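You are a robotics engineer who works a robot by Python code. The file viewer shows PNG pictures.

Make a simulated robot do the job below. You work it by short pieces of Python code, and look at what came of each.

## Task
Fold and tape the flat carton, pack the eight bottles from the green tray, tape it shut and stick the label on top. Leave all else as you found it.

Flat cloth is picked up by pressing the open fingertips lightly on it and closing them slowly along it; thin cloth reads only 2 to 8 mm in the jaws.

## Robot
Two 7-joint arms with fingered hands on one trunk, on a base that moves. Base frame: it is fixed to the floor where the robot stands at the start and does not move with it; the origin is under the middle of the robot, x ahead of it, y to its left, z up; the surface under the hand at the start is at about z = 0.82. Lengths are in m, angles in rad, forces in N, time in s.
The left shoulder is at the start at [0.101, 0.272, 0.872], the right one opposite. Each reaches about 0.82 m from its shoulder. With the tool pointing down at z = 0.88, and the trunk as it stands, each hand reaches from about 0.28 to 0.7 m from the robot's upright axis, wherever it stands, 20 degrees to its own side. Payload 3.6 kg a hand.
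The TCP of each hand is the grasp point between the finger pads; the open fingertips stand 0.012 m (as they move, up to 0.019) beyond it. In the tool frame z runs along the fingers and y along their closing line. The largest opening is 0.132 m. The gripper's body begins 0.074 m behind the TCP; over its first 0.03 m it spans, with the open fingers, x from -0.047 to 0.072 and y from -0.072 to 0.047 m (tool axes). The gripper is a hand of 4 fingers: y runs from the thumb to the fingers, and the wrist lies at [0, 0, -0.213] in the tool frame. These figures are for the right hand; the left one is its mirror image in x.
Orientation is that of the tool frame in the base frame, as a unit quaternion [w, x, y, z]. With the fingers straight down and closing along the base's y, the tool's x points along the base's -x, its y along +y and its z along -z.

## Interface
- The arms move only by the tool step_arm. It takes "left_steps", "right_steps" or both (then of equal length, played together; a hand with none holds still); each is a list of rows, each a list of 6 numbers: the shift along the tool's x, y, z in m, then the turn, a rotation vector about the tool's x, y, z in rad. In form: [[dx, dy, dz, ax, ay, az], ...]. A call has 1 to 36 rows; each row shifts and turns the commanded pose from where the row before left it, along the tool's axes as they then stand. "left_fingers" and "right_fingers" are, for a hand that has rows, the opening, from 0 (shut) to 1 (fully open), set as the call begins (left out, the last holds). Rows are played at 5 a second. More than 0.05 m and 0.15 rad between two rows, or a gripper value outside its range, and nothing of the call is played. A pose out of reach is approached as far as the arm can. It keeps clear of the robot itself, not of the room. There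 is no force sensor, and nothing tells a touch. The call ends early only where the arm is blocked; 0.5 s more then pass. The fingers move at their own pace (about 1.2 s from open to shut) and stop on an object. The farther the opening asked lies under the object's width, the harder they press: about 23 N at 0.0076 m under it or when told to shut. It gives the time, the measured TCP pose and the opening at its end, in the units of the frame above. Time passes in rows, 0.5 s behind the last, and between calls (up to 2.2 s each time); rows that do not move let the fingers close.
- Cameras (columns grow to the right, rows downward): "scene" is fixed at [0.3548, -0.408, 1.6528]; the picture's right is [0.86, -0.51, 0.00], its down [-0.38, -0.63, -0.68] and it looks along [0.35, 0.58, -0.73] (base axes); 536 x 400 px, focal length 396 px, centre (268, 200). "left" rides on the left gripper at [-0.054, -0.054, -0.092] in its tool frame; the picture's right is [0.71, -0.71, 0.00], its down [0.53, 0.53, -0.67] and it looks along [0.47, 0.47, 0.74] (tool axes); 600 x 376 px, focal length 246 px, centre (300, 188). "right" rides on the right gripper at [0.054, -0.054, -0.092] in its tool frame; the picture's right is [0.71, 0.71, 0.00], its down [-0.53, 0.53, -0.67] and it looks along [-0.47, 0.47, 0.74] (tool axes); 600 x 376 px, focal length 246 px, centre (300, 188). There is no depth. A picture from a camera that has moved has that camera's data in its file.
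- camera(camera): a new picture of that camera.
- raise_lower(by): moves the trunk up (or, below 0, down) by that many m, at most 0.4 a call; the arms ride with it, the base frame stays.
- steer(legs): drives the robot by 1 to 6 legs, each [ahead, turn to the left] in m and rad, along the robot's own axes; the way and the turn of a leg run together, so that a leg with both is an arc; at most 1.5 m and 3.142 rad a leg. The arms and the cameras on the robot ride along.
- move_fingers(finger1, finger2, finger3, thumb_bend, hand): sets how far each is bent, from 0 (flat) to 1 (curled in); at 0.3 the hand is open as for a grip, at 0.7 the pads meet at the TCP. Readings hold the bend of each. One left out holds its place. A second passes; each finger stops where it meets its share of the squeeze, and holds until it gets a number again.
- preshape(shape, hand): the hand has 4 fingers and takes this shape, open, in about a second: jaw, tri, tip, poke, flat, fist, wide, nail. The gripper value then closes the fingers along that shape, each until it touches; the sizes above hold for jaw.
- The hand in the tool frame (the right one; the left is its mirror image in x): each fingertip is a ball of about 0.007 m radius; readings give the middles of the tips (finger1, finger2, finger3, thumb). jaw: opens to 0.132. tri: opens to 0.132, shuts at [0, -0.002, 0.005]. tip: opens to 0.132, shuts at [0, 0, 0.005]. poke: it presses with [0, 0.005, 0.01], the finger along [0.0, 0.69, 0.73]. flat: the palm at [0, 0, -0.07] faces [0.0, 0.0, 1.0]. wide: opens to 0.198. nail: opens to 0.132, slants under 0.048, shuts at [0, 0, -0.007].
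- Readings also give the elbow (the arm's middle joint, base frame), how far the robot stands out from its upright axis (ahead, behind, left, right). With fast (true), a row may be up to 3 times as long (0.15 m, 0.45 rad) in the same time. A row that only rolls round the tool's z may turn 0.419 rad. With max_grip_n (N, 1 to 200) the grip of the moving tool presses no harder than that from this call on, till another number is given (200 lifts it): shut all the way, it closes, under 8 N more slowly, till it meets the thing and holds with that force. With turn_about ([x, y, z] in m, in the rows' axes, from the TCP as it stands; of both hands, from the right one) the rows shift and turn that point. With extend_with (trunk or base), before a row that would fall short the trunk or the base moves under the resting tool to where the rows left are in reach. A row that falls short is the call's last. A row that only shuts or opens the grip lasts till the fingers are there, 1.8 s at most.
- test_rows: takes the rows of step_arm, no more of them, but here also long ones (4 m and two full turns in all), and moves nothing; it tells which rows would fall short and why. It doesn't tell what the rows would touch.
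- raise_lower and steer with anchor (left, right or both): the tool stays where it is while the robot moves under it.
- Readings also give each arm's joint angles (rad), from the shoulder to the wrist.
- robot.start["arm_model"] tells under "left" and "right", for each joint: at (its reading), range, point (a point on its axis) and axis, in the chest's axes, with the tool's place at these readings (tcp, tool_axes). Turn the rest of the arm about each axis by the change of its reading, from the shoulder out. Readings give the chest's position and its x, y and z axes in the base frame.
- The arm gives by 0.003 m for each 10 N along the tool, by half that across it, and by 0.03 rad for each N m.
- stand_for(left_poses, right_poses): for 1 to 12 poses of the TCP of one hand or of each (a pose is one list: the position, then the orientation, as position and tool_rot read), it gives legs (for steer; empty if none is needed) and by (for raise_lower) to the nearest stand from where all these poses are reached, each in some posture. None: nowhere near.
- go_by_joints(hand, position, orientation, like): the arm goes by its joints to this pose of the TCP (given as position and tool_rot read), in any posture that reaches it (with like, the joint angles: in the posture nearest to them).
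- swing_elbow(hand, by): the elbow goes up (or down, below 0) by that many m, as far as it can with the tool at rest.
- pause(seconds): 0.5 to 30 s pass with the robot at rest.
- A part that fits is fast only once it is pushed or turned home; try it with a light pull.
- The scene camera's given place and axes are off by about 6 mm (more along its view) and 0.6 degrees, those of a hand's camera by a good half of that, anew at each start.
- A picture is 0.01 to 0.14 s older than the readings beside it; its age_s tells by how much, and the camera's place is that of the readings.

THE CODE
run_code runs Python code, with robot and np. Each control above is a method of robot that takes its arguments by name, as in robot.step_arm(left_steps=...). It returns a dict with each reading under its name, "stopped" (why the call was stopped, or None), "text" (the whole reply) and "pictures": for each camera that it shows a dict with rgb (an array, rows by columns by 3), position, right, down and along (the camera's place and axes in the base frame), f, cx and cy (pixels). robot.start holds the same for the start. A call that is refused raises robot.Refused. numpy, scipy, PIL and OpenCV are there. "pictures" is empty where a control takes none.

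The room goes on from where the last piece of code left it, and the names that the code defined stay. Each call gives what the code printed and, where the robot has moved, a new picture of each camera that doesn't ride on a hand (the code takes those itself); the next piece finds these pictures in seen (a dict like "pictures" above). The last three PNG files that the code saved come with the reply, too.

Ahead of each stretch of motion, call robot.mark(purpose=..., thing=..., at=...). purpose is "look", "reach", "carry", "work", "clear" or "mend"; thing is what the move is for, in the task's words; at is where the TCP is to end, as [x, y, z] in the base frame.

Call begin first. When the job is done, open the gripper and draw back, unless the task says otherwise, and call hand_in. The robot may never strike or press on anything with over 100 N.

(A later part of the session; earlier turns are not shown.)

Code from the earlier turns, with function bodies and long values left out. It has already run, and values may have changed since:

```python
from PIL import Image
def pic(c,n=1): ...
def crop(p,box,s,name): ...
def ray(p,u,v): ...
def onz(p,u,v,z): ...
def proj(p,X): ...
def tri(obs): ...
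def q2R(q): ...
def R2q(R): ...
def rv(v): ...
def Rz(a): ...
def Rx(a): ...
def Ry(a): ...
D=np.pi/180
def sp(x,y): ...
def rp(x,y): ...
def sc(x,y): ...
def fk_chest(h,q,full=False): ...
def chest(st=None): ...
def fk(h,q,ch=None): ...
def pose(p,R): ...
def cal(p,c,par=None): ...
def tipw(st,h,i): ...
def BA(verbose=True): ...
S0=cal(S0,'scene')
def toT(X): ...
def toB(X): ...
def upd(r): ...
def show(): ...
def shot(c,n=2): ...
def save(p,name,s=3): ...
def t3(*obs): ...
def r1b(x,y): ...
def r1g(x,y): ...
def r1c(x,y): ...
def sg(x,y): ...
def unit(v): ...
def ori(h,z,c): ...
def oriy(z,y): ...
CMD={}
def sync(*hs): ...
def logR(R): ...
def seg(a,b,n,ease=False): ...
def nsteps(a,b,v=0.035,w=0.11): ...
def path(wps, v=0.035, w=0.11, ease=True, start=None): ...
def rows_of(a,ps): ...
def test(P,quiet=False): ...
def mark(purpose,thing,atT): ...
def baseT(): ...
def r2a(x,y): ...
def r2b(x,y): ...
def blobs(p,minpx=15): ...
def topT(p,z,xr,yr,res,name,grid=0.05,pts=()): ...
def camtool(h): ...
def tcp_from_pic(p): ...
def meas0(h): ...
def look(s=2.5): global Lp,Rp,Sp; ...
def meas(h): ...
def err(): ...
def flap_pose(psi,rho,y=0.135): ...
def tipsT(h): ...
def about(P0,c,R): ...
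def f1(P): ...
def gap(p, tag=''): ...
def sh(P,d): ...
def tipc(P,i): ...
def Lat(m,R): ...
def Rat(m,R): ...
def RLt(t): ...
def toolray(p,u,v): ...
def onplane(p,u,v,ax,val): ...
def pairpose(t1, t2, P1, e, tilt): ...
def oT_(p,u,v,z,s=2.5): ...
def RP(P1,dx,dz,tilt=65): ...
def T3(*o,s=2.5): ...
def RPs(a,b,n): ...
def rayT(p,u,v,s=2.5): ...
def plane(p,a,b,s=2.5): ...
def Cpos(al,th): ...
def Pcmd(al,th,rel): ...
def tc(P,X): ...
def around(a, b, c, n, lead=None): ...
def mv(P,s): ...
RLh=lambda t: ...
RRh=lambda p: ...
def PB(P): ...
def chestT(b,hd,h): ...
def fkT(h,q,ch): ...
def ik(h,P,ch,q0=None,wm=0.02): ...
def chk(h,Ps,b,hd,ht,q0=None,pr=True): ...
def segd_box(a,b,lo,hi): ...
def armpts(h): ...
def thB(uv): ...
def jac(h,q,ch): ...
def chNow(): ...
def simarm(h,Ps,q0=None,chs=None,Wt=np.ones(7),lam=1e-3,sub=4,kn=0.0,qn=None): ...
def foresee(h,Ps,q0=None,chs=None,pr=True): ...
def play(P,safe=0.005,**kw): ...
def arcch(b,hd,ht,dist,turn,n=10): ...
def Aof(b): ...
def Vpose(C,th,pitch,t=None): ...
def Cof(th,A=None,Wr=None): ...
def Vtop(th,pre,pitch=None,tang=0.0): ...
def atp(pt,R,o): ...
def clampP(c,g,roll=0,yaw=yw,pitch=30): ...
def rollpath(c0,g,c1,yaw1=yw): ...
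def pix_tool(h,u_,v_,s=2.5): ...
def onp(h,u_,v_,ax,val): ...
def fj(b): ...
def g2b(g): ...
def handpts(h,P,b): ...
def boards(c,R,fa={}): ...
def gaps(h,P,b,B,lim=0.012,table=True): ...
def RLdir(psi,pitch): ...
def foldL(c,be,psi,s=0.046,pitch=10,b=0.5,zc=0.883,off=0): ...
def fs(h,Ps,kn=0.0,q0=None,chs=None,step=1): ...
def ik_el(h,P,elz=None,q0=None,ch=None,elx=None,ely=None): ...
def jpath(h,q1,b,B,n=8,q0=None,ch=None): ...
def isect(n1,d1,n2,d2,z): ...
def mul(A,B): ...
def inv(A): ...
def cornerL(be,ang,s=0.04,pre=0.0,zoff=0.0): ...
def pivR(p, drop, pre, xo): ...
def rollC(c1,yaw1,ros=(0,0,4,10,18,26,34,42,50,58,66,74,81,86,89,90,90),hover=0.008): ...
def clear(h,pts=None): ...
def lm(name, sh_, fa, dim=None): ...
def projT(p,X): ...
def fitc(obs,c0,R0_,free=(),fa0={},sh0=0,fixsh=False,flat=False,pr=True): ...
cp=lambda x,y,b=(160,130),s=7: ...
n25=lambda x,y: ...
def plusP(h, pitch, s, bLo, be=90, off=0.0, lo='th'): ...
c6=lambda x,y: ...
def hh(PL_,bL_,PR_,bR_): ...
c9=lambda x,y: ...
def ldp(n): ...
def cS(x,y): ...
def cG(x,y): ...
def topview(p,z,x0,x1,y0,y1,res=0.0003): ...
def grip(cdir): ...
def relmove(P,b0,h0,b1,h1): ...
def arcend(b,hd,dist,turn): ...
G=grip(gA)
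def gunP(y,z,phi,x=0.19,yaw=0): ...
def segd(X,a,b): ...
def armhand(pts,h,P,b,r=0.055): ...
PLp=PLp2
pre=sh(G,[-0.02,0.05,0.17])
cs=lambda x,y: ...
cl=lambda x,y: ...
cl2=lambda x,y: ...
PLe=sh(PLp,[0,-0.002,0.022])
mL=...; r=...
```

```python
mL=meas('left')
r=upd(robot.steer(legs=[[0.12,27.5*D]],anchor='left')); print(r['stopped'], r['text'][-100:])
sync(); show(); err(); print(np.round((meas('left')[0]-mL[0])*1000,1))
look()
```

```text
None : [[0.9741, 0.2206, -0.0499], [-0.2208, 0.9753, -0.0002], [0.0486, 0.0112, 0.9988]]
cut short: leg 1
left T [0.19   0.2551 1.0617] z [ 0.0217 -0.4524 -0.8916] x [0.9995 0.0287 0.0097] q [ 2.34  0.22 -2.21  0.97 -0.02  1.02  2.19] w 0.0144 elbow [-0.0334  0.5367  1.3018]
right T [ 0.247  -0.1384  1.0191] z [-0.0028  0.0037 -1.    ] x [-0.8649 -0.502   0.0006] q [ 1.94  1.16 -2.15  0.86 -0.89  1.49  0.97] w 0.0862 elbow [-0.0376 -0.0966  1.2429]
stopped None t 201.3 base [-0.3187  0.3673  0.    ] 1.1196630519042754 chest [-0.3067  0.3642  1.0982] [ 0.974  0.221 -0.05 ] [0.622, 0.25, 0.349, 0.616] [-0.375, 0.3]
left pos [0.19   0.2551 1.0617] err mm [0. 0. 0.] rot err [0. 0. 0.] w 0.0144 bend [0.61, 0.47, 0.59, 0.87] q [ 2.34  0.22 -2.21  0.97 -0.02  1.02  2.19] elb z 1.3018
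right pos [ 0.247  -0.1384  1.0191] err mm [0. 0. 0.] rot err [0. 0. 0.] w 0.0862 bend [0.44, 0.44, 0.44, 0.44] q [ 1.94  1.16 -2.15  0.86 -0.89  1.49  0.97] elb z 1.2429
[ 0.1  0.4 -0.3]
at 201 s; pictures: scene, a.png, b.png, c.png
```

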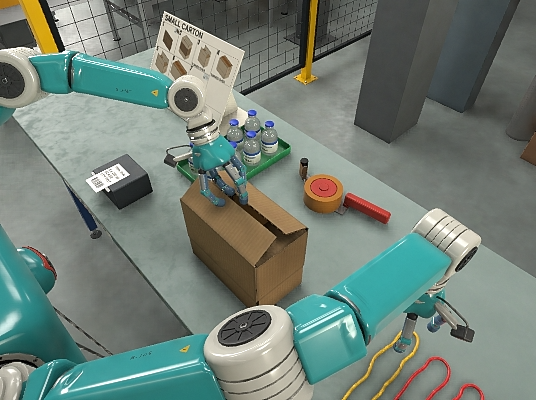

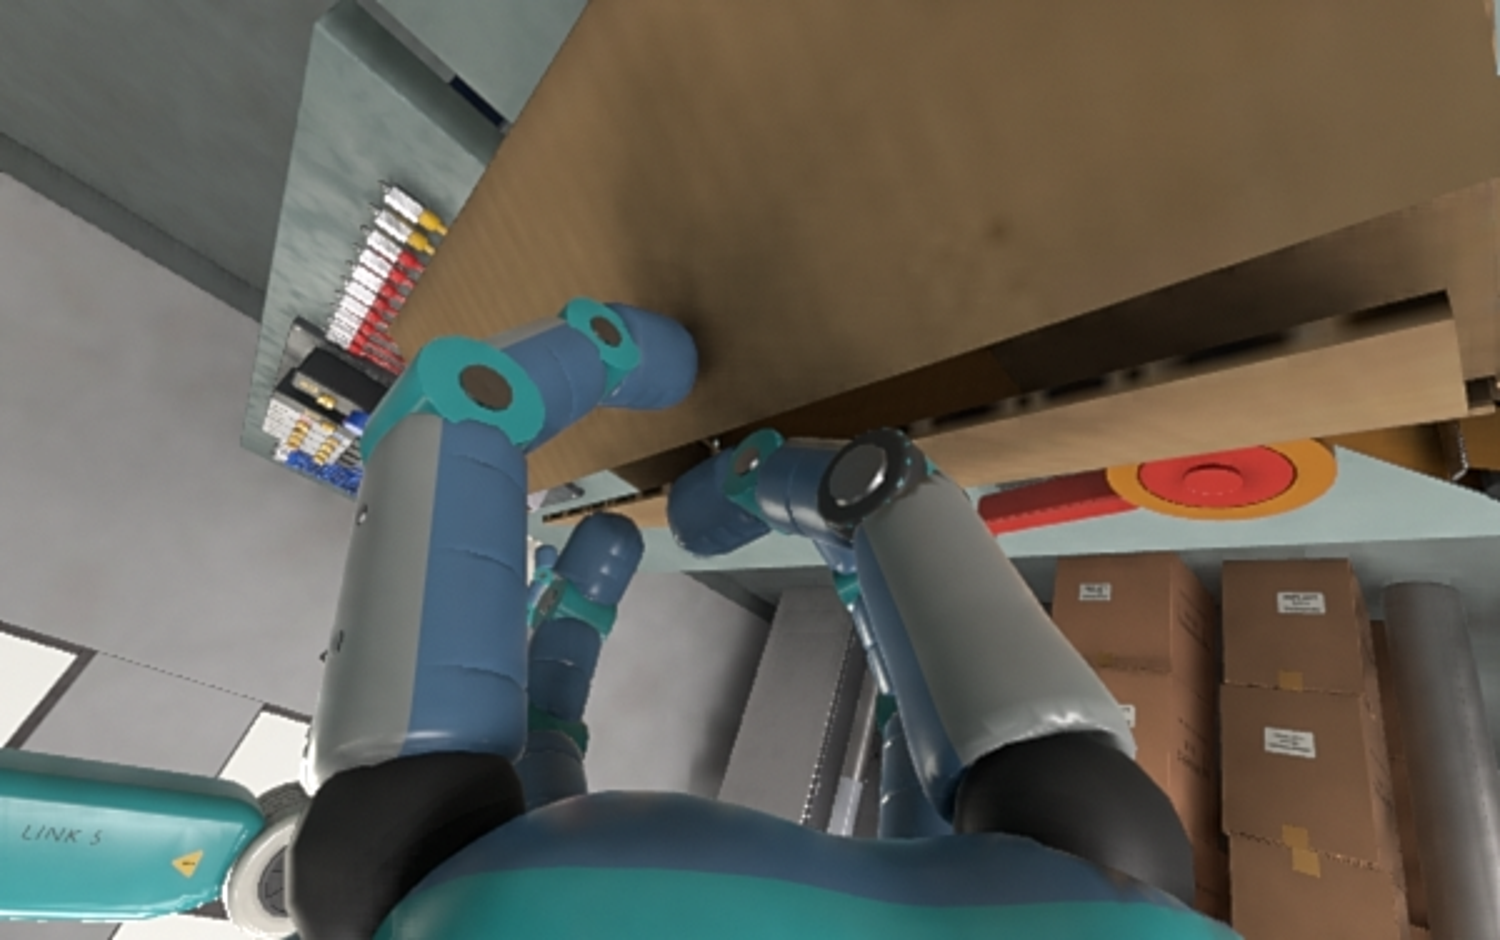

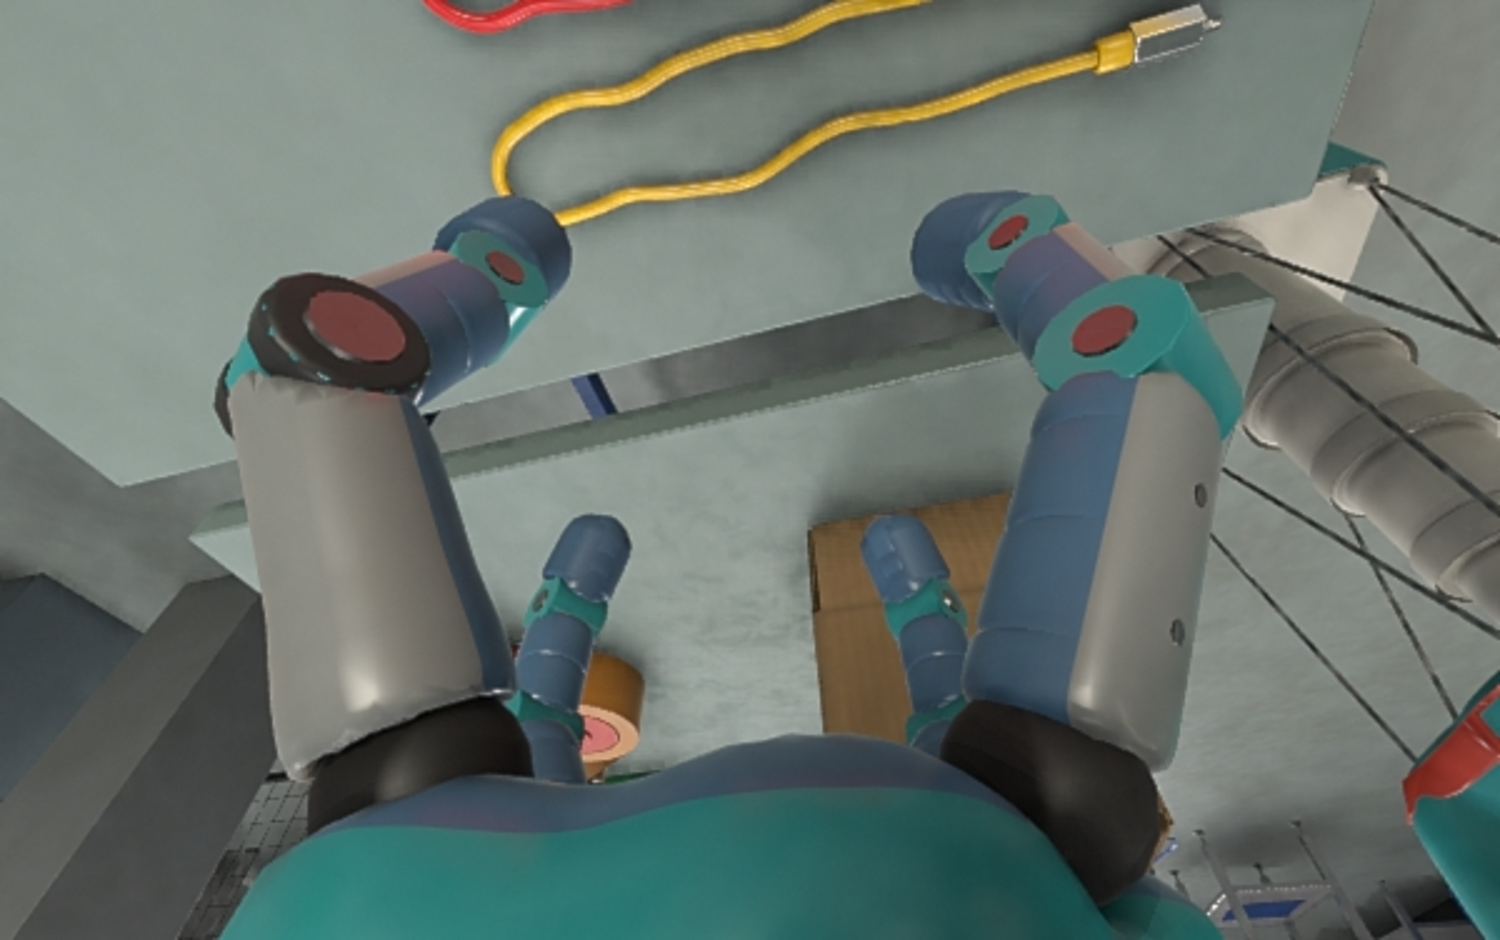

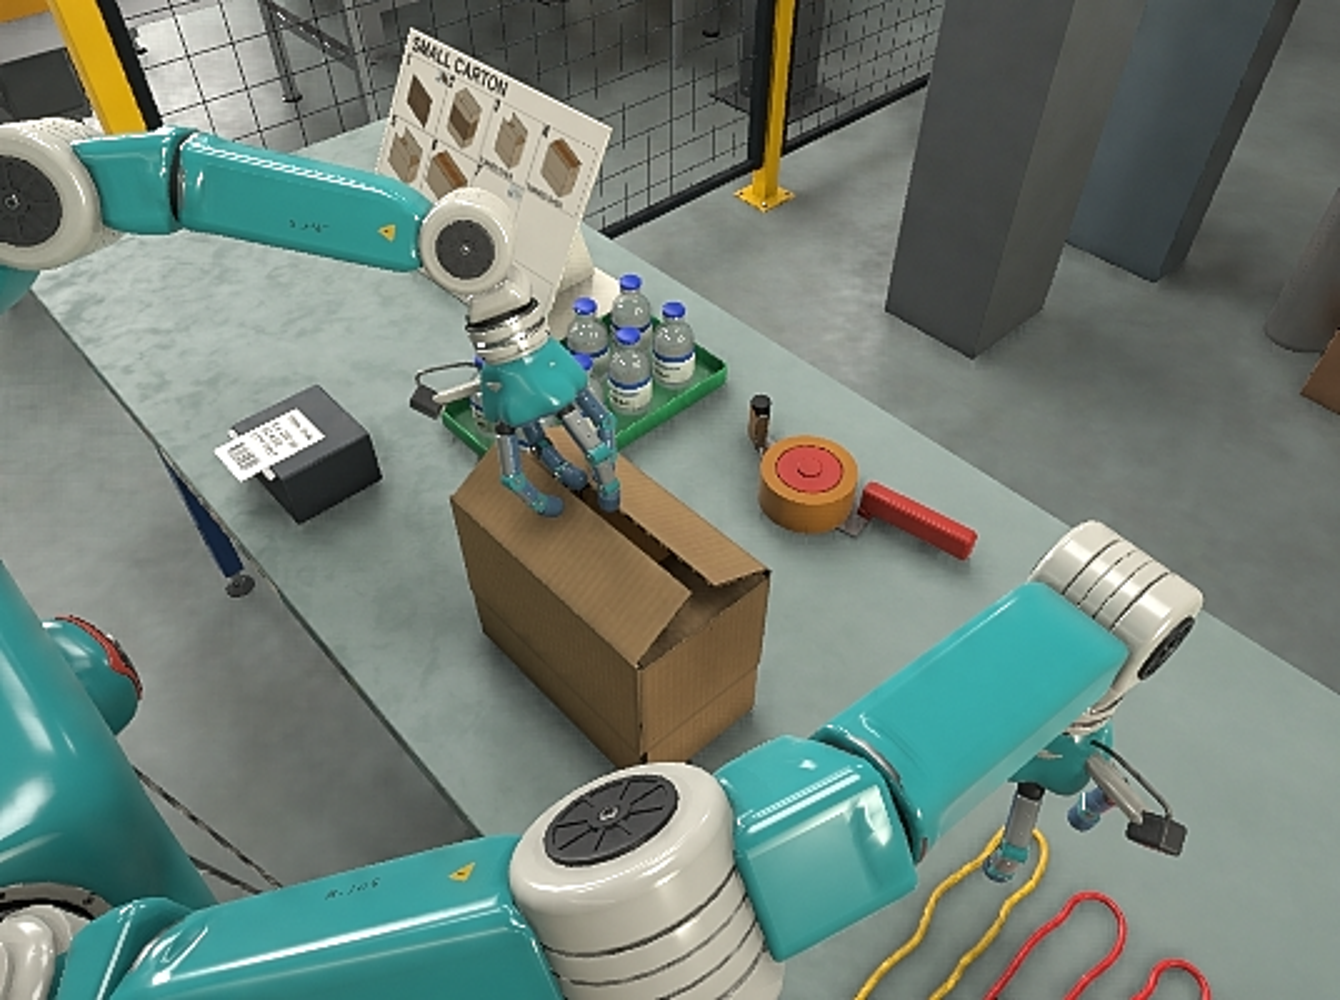

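```python
mark('clear','long flaps of the carton',meas('left')[0]+[0,0,0.055])
upd(robot.move_fingers(hand='left',finger1=0.46,finger3=0.46))
r=upd(robot.raise_lower(by=0.055)); print(r['stopped'],r['text'][-60:]); sync(); show(); look()
```

```text
None 0.0282], [-0.221, 0.9753, 0.0002], [0.0275, 0.0061, 0.9996]]
left T [0.19   0.2552 1.116 ] z [ 0.0182 -0.4502 -0.8928] x [0.9996 0.0281 0.0062] q [ 2.2   0.26 -1.96  0.94 -0.34  1.06  2.34] w 0.0351 elbow [-0.0171  0.5575  1.3321]
right T [ 0.2475 -0.1397  1.0742] z [-0.0035  0.0041 -1.    ] x [-0.8657 -0.5005  0.001 ] q [ 1.7   1.17 -1.64  0.82 -1.23  1.64  1.03] w 0.0862 elbow [-0.0397 -0.1089  1.2623]
stopped None t 203.9 base [-0.3187  0.3673  0.    ] 1.1196630519042754 chest [-0.3113  0.3642  1.153 ] [ 0.975  0.221 -0.028] [0.622, 0.259, 0.348, 0.617] [-0.43, 0.245]
at 204 s; pictures: scene, a.png, b.png, c.png
```

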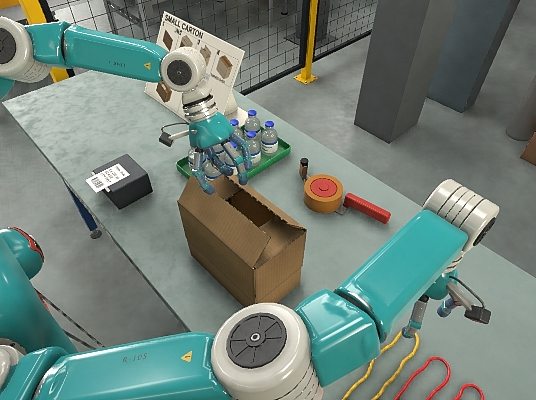

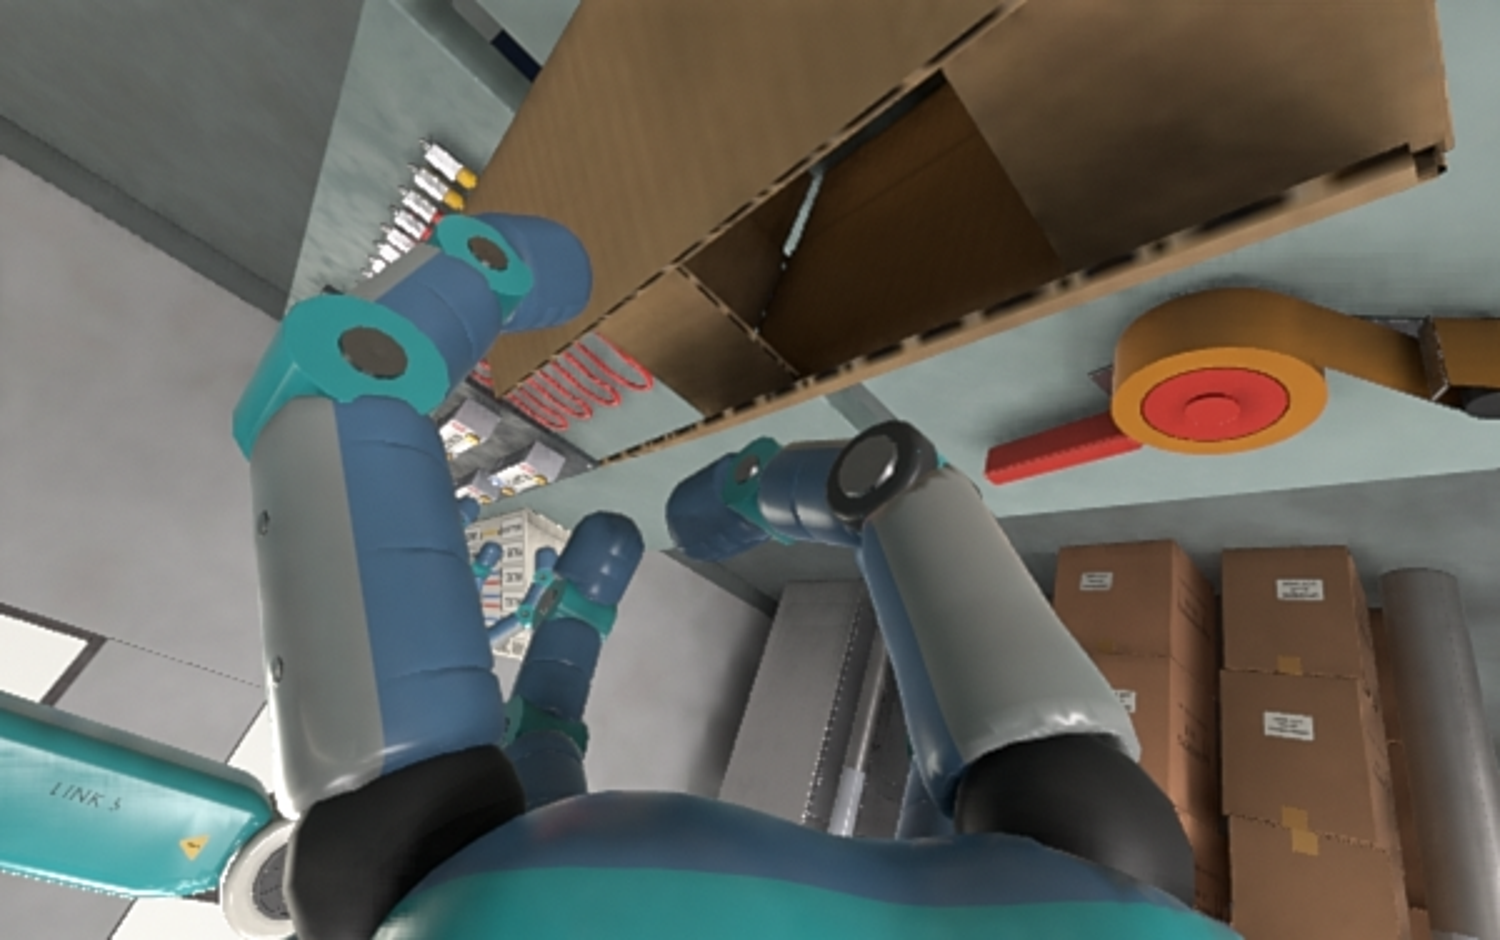

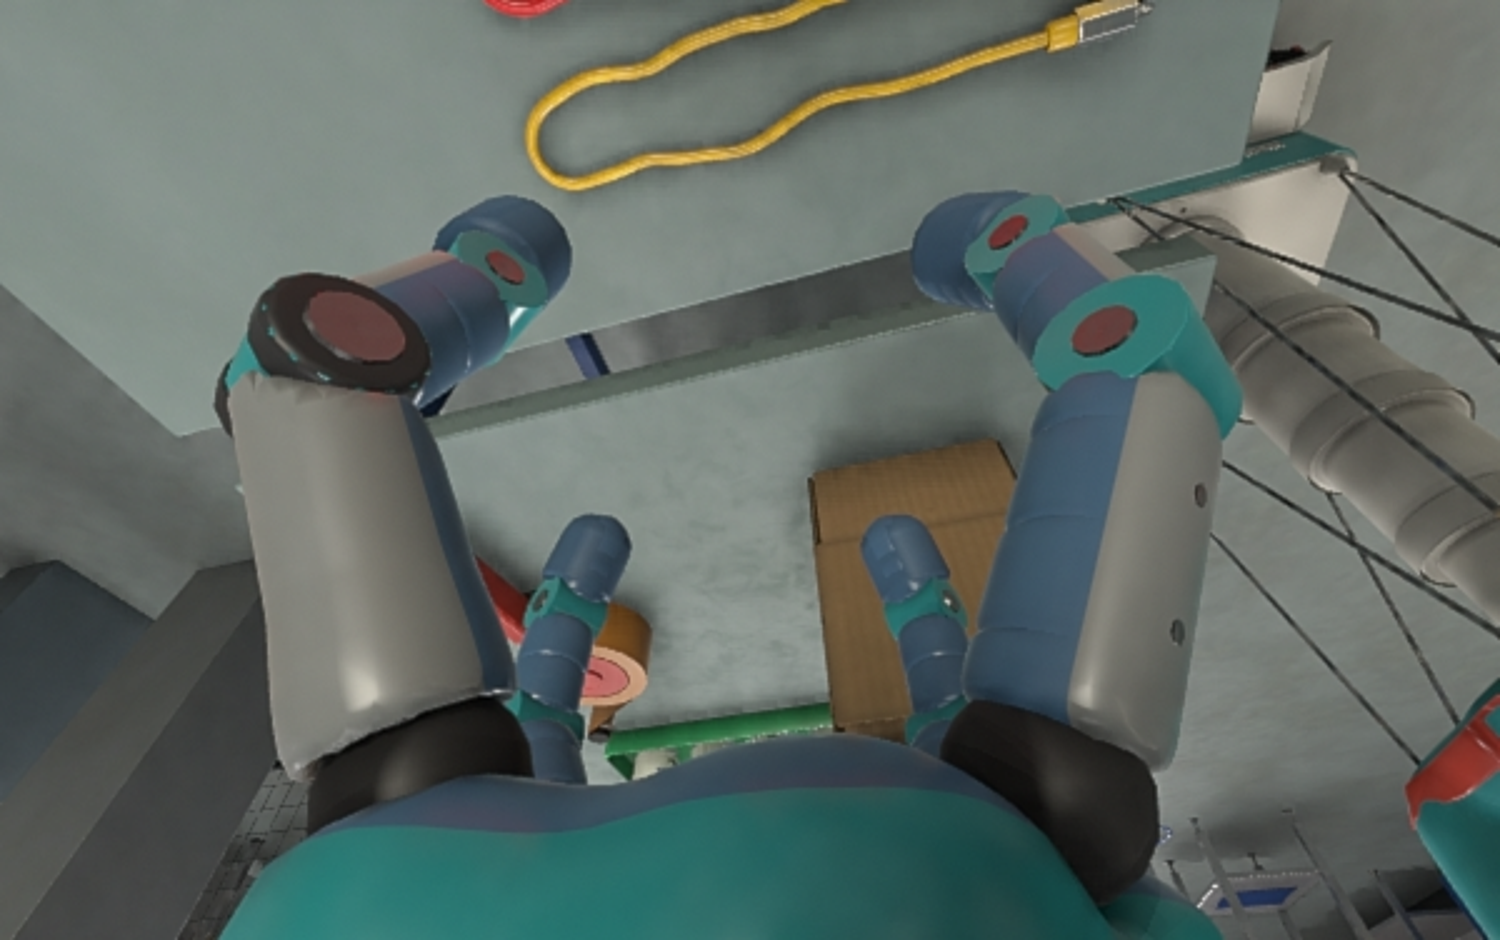

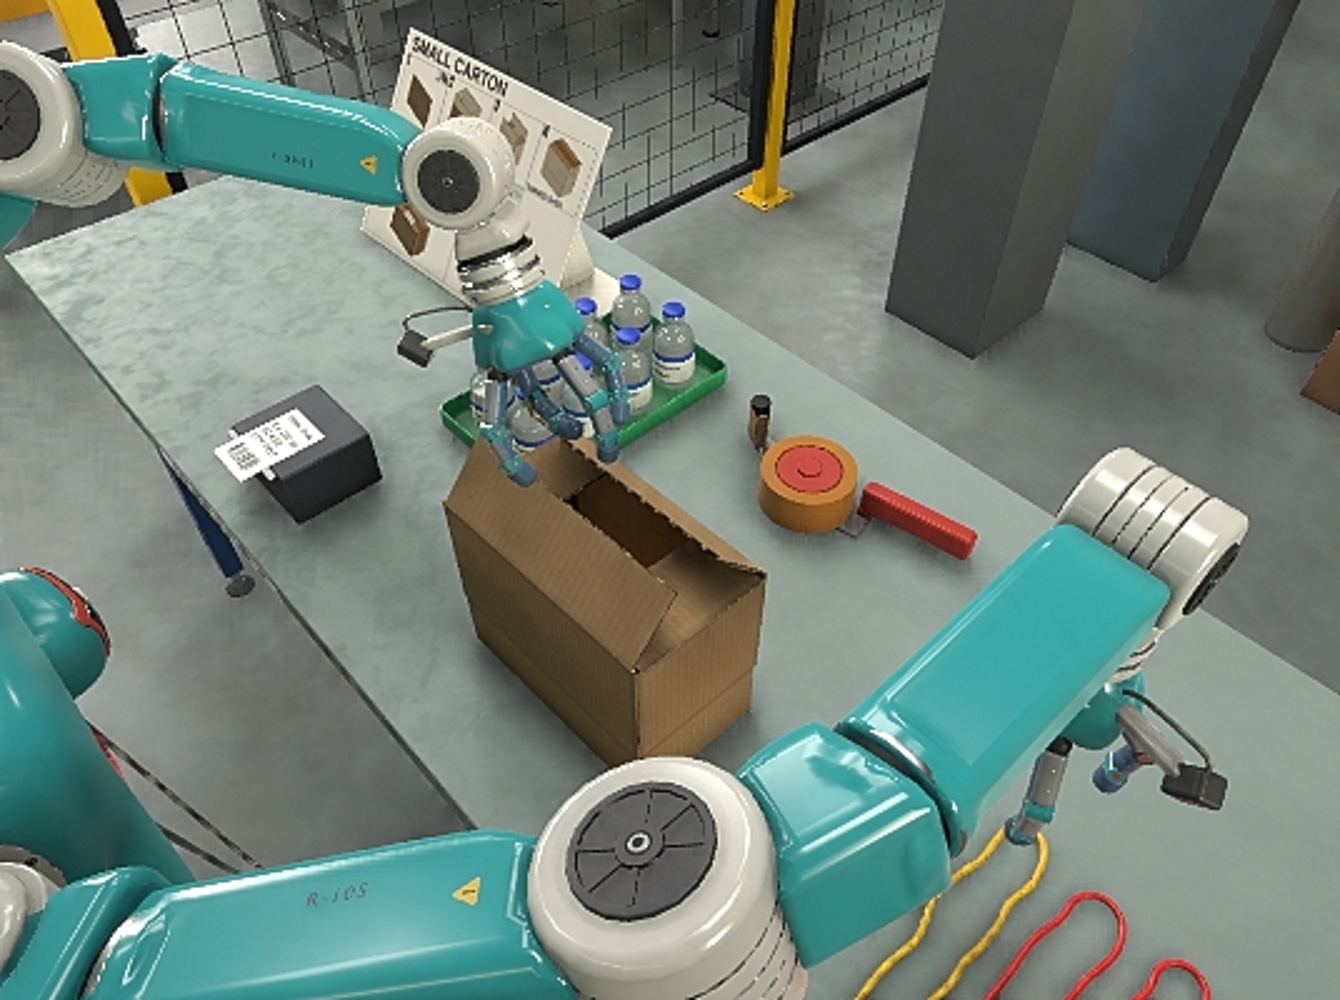

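```python
b0,h0=baseT(); h0=np.degrees(h0)
b1,h1=arcend(b0,h0,0.115,29); pre=relmove(meas('right'),b0,h0,b1,h1); print(b1,h1,pre[0],relmove(meas('left'),b0,h0,b1,h1)[0])
o=fs('right',seg(pre,G,4),chs=[chestT(b1,h1,0.305)])
mark('reach','tape gun',pre[0])
r=upd(robot.steer(legs=[[0.115,29*D]])); print(r['stopped'], r['text'][-100:])
sync(); show(); look()
```

```text
[-0.2091  0.3979] 30.119663051904276 [0.5318 0.229  1.0742] [0.2901 0.5465 1.116 ]
0 [0.535 0.208 1.018] q [ 1.6   1.22 -1.65  0.87 -1.22  1.52  1.02] elb [0.27 0.1  1.24] wr [0.54 0.21 1.18] {} 
1 [0.537 0.187 0.962] q [ 1.49  1.23 -1.65  0.89 -1.21  1.41  1.  ] elb [0.27 0.09 1.21] wr [0.54 0.19 1.12] {} 
2 [0.54  0.166 0.906] q [ 1.37  1.21 -1.65  0.84 -1.19  1.31  0.95] elb [0.27 0.09 1.18] wr [0.54 0.17 1.06] {} 
3 [0.543 0.146 0.85 ] q [ 1.25  1.14 -1.64  0.72 -1.15  1.23  0.87] elb [0.27 0.09 1.15] wr [0.54 0.15 1.01] {} 
None .1546]
chest axes: [[0.7463, 0.6651, -0.0276], [-0.6653, 0.7466, -0.0002], [0.0205, 0.0185, 0.9996]]
left T [0.2966 0.5275 1.1175] z [ 0.2349 -0.385  -0.8925] x [0.8605 0.5094 0.0068] q [ 2.2   0.27 -1.96  0.93 -0.34  1.06  2.34] w 0.0362 elbow [-0.0292  0.6916  1.3334]
right T [0.5368 0.2105 1.0754] z [-0.0049  0.001  -1.    ] x [-0.5131 -0.8583  0.0016] q [ 1.7   1.17 -1.64  0.82 -1.22  1.64  1.04] w 0.0862 elbow [0.2714 0.0975 1.2607]
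stopped None t 206.4 base [-0.1995  0.3771  0.    ] 29.882144367471597 chest [-0.1952  0.3793  1.1546] [ 0.746  0.665 -0.028] [0.622, 0.257, 0.348, 0.616] [-0.431, 0.245]
at 206 s; pictures: scene, a.png, b.png, c.png
```

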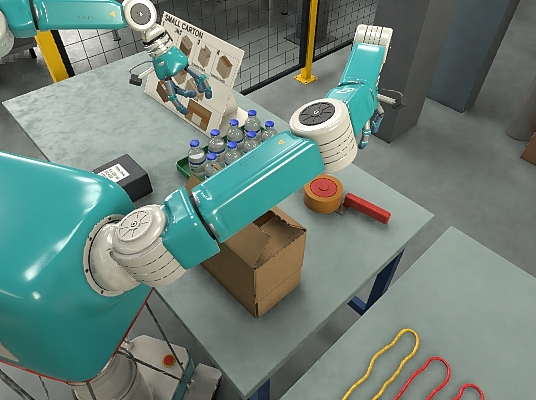

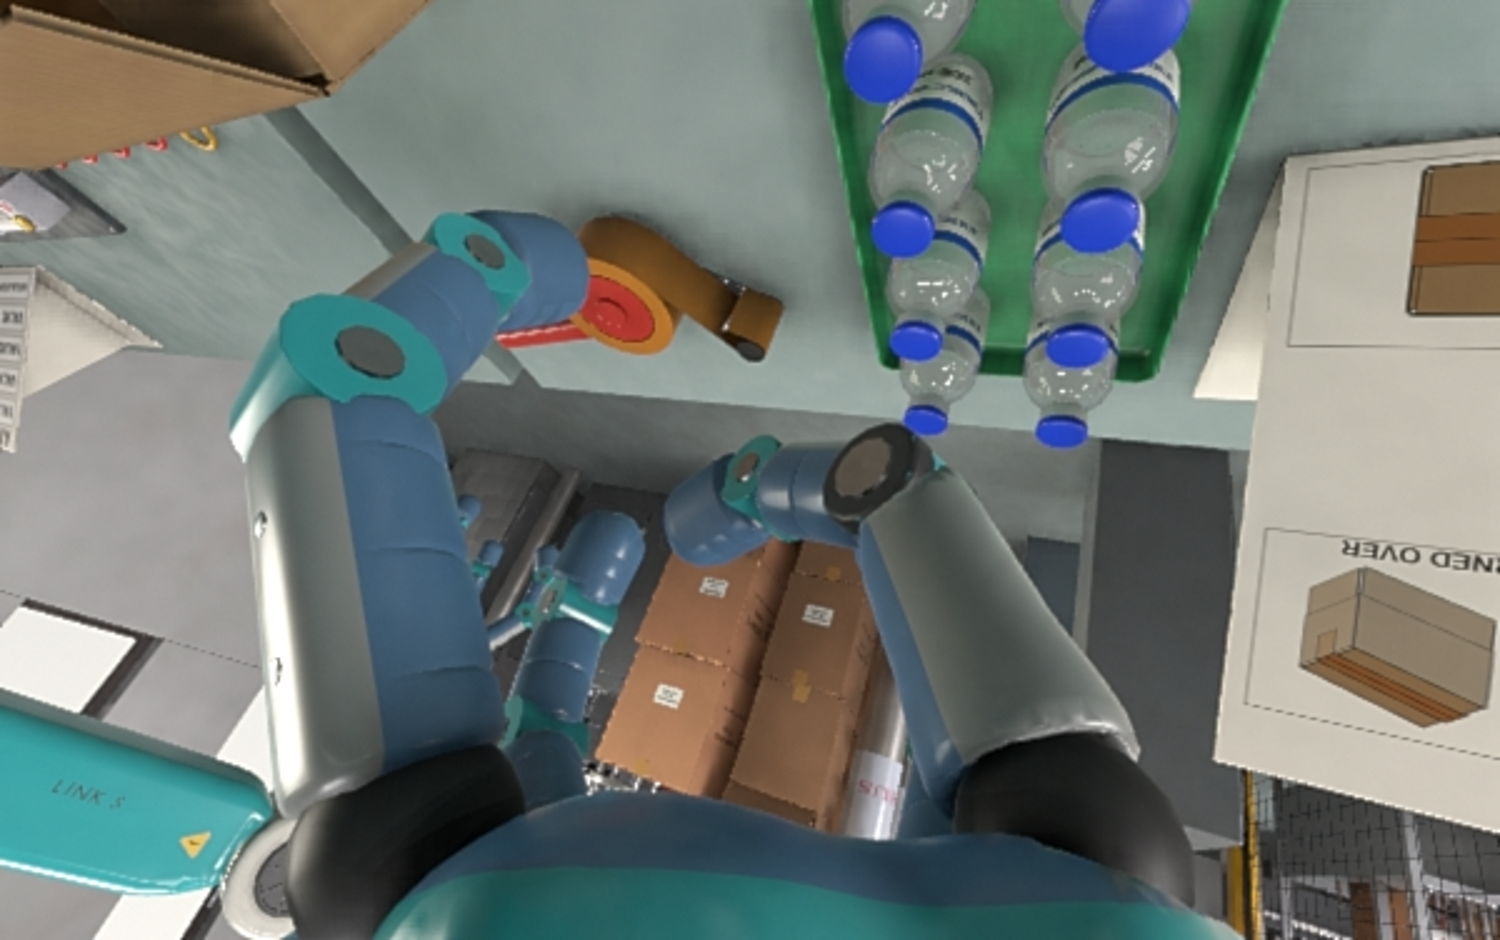

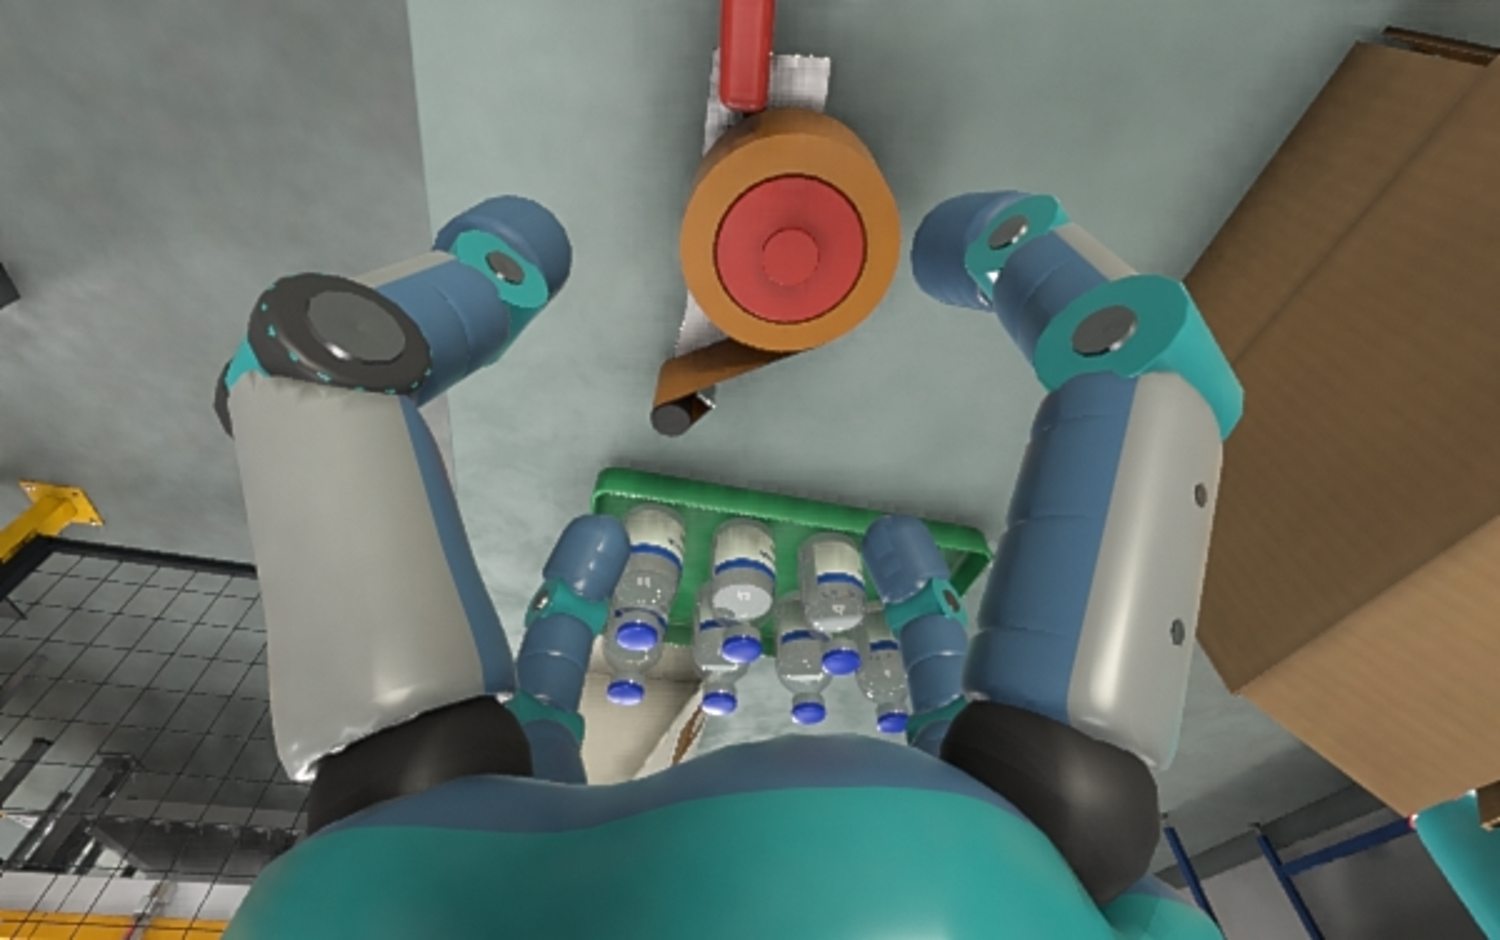

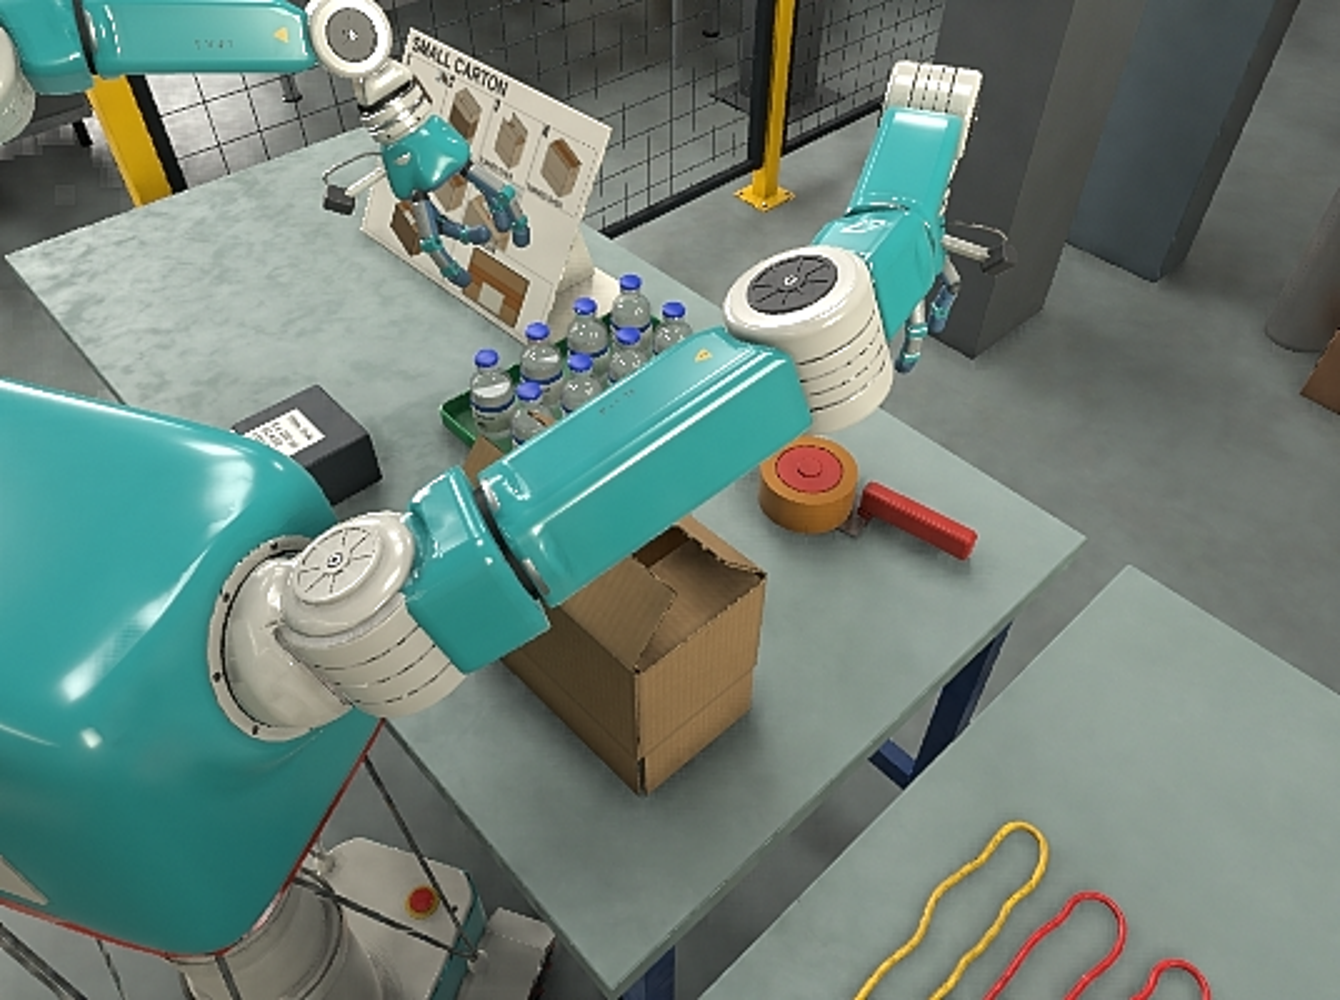

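```python
Lg,Rg,Sg=Lp,Rp,Sp
crop(Rg,(250,120,310,190),16,'a.png'); crop(Lg,(265,100,325,155),18,'b.png'); crop(Rg,(260,0,370,150),8,'c.png')
```

```text
at 206 s; pictures: a.png, b.png, c.png
```

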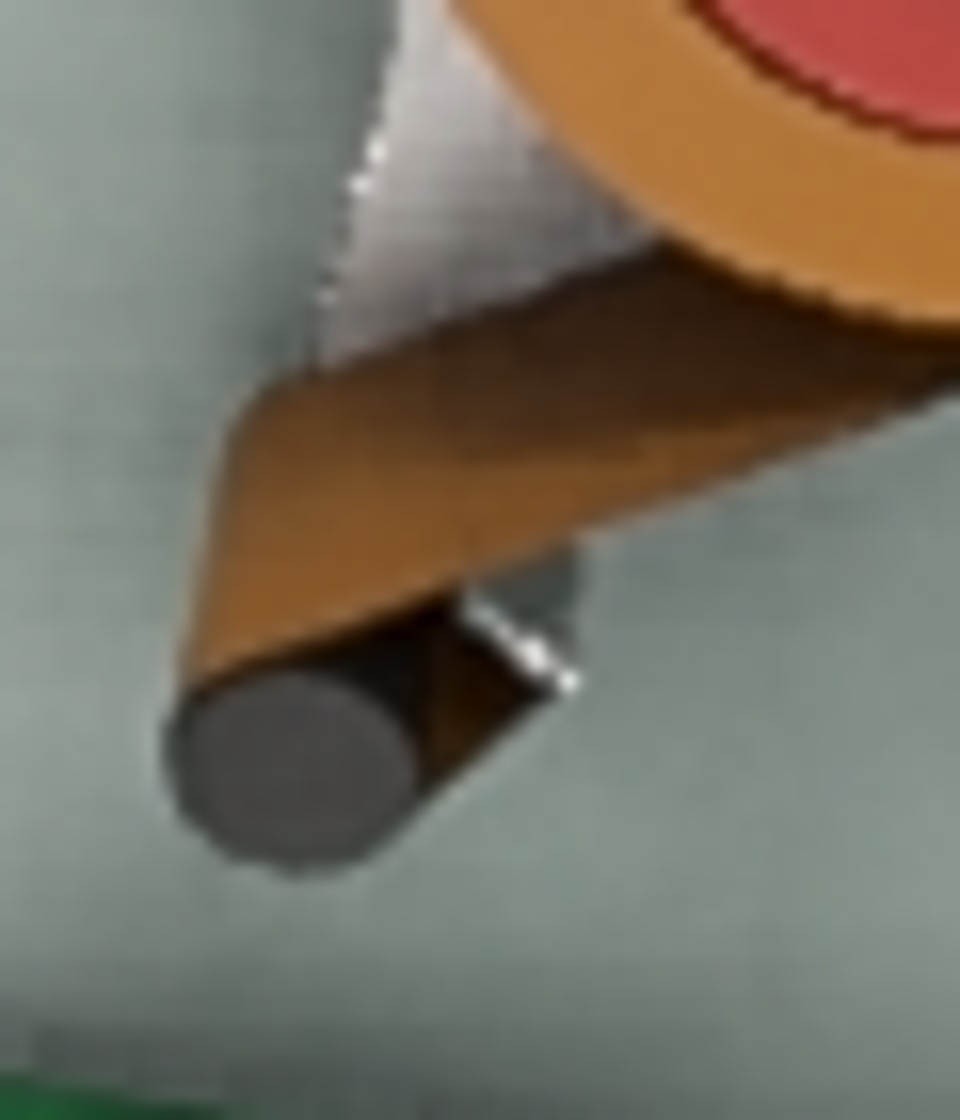

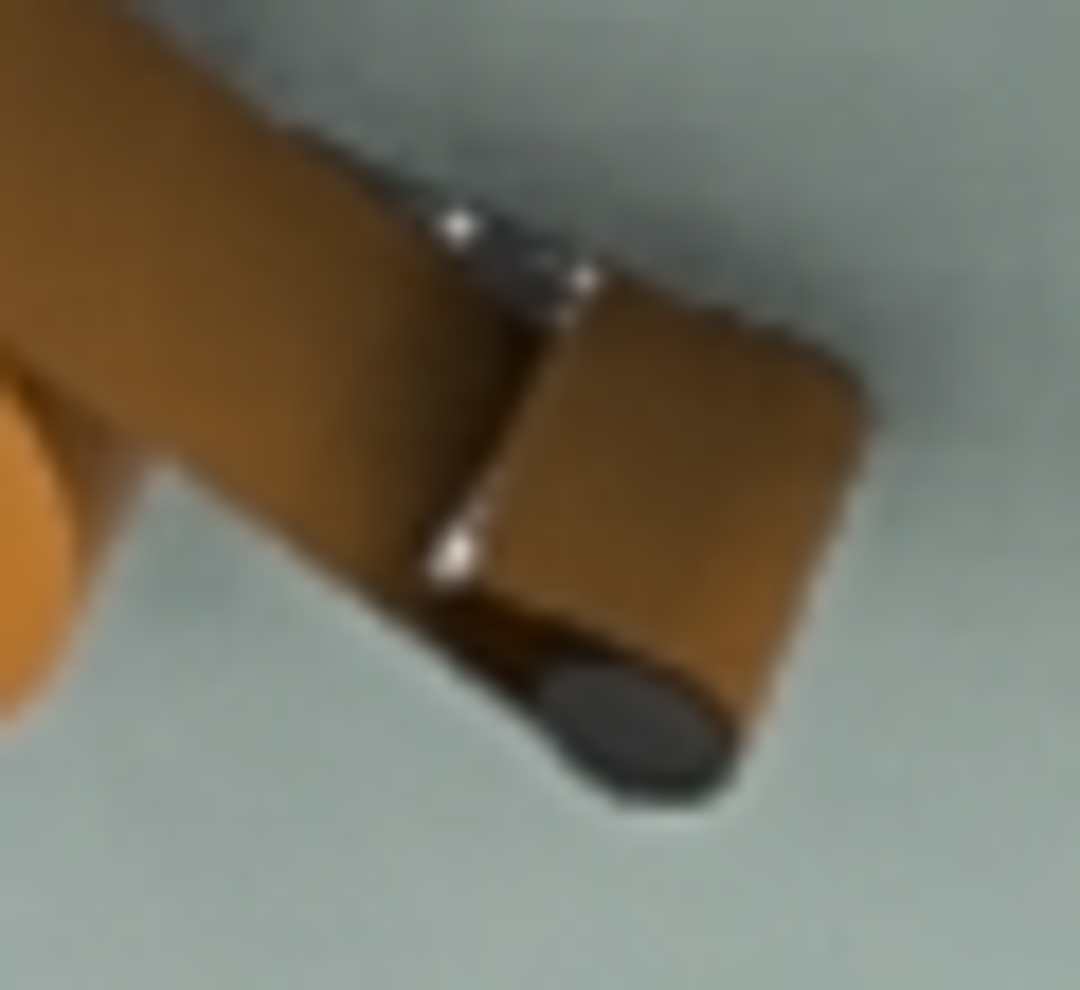

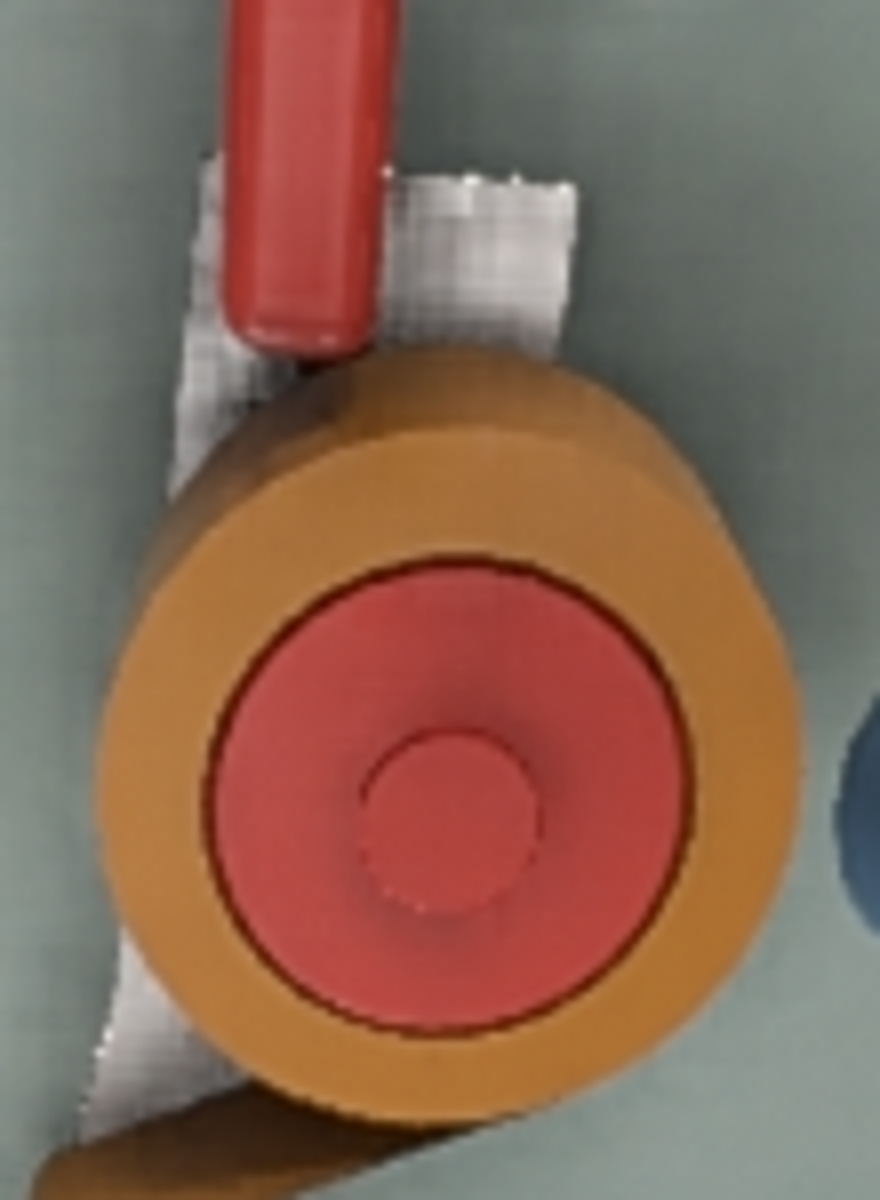

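```python
ra=lambda x,y:(Rg,250+x/16,120+y/16); lb=lambda x,y:(Lg,265+x/18,100+y/18); rc=lambda x,y:(Rg,260+x/8,y/8)
print('roller top',T3(ra(292,772),lb(640,728),s=1), T3(ra(292,772),lb(640,728),cS(212,172),s=1))
print('teeth top',T3(ra(575,688),lb(462,548),s=1))
print('hub top',T3(rc(450,822),(Lg,608/2.5,314/2.5),s=1),T3(rc(450,822),cS(428,458),s=1))
zt=0.875
for n,p in [('roller c',ra(292,772)),('roller L',ra(165,765)),('roller R',ra(418,778)),('teeth',ra(575,688)),('blade root',ra(462,605)),('roll c',rc(448,797)),('roll L',rc(97,790)),('roll R',rc(803,790))]: print(n,oT_(*p,zt,1))
for n,p in [('plate1',rc(577,180)),('plate2',rc(203,155)),('plate3',rc(78,1135))]: print(n,oT_(*p,0.822,1))
for z in (0.86,0.866,0.872):
  print(z,[np.round(oT_(*p,z,1),4)[:2] for p in [rc(225,250),rc(383,250),rc(230,5),rc(400,5),rc(300,358)]], [np.round(oT_(*p,z,1),4)[:2] for p in [cS(700,545),cS(1135,758)]])
Image.fromarray(np.vstack([topview(Rg,zt,0.43,0.6,0.12,0.4,0.00025)])).save('a.png')
crop(Lg,(480,190,600,310),9,'b.png'); crop(S0,(180,40,250,95),16,'c.png')
```

```text
roller top (array([0.5439, 0.3641, 0.8742]), [[0.4, -0.3], [0.2, 0.3]]) (array([0.544 , 0.364 , 0.8745]), [[0.3, -0.2], [0.2, 0.5], [-0.1, 0.2]])
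teeth top (array([0.5197, 0.35  , 0.8716]), [[0.6, -0.4], [0.4, 0.4]])
hub top (array([0.5029, 0.2494, 0.8778]), [[0.9, -0.5], [0.5, 0.4]]) (array([0.5037, 0.2505, 0.8772]), [[-0.0, 0.0], [0.0, 0.0]])
roller c [0.5444 0.364  0.875 ]
roller L [0.5559 0.366  0.875 ]
roller R [0.5329 0.362  0.875 ]
teeth [0.5208 0.3484 0.875 ]
blade root [0.5325 0.3418 0.875 ]
roll c [0.5047 0.2477 0.875 ]
roll L [0.5562 0.2592 0.875 ]
roll R [0.4532 0.2339 0.875 ]
plate1 [0.5035 0.1749 0.822 ]
plate2 [0.5574 0.1851 0.822 ]
plate3 [0.5487 0.352  0.822 ]
0.86 [array([0.552 , 0.1894]), array([0.5315, 0.1844]), array([0.5568, 0.1638]), array([0.5363, 0.1587]), array([0.5393, 0.1993])] [array([0.5423, 0.1919]), array([0.5638, 0.0759])]
0.866 [array([0.552 , 0.1884]), array([0.532 , 0.1834]), array([0.5567, 0.1633]), array([0.5366, 0.1583]), array([0.5396, 0.1981])] [array([0.5371, 0.1889]), array([0.5585, 0.0738])]
0.872 [array([0.552 , 0.1873]), array([0.5324, 0.1825]), array([0.5566, 0.1627]), array([0.5369, 0.1579]), array([0.5399, 0.1969])] [array([0.5319, 0.1858]), array([0.5531, 0.0716])]
at 206 s; pictures: a.png, b.png, c.png
```

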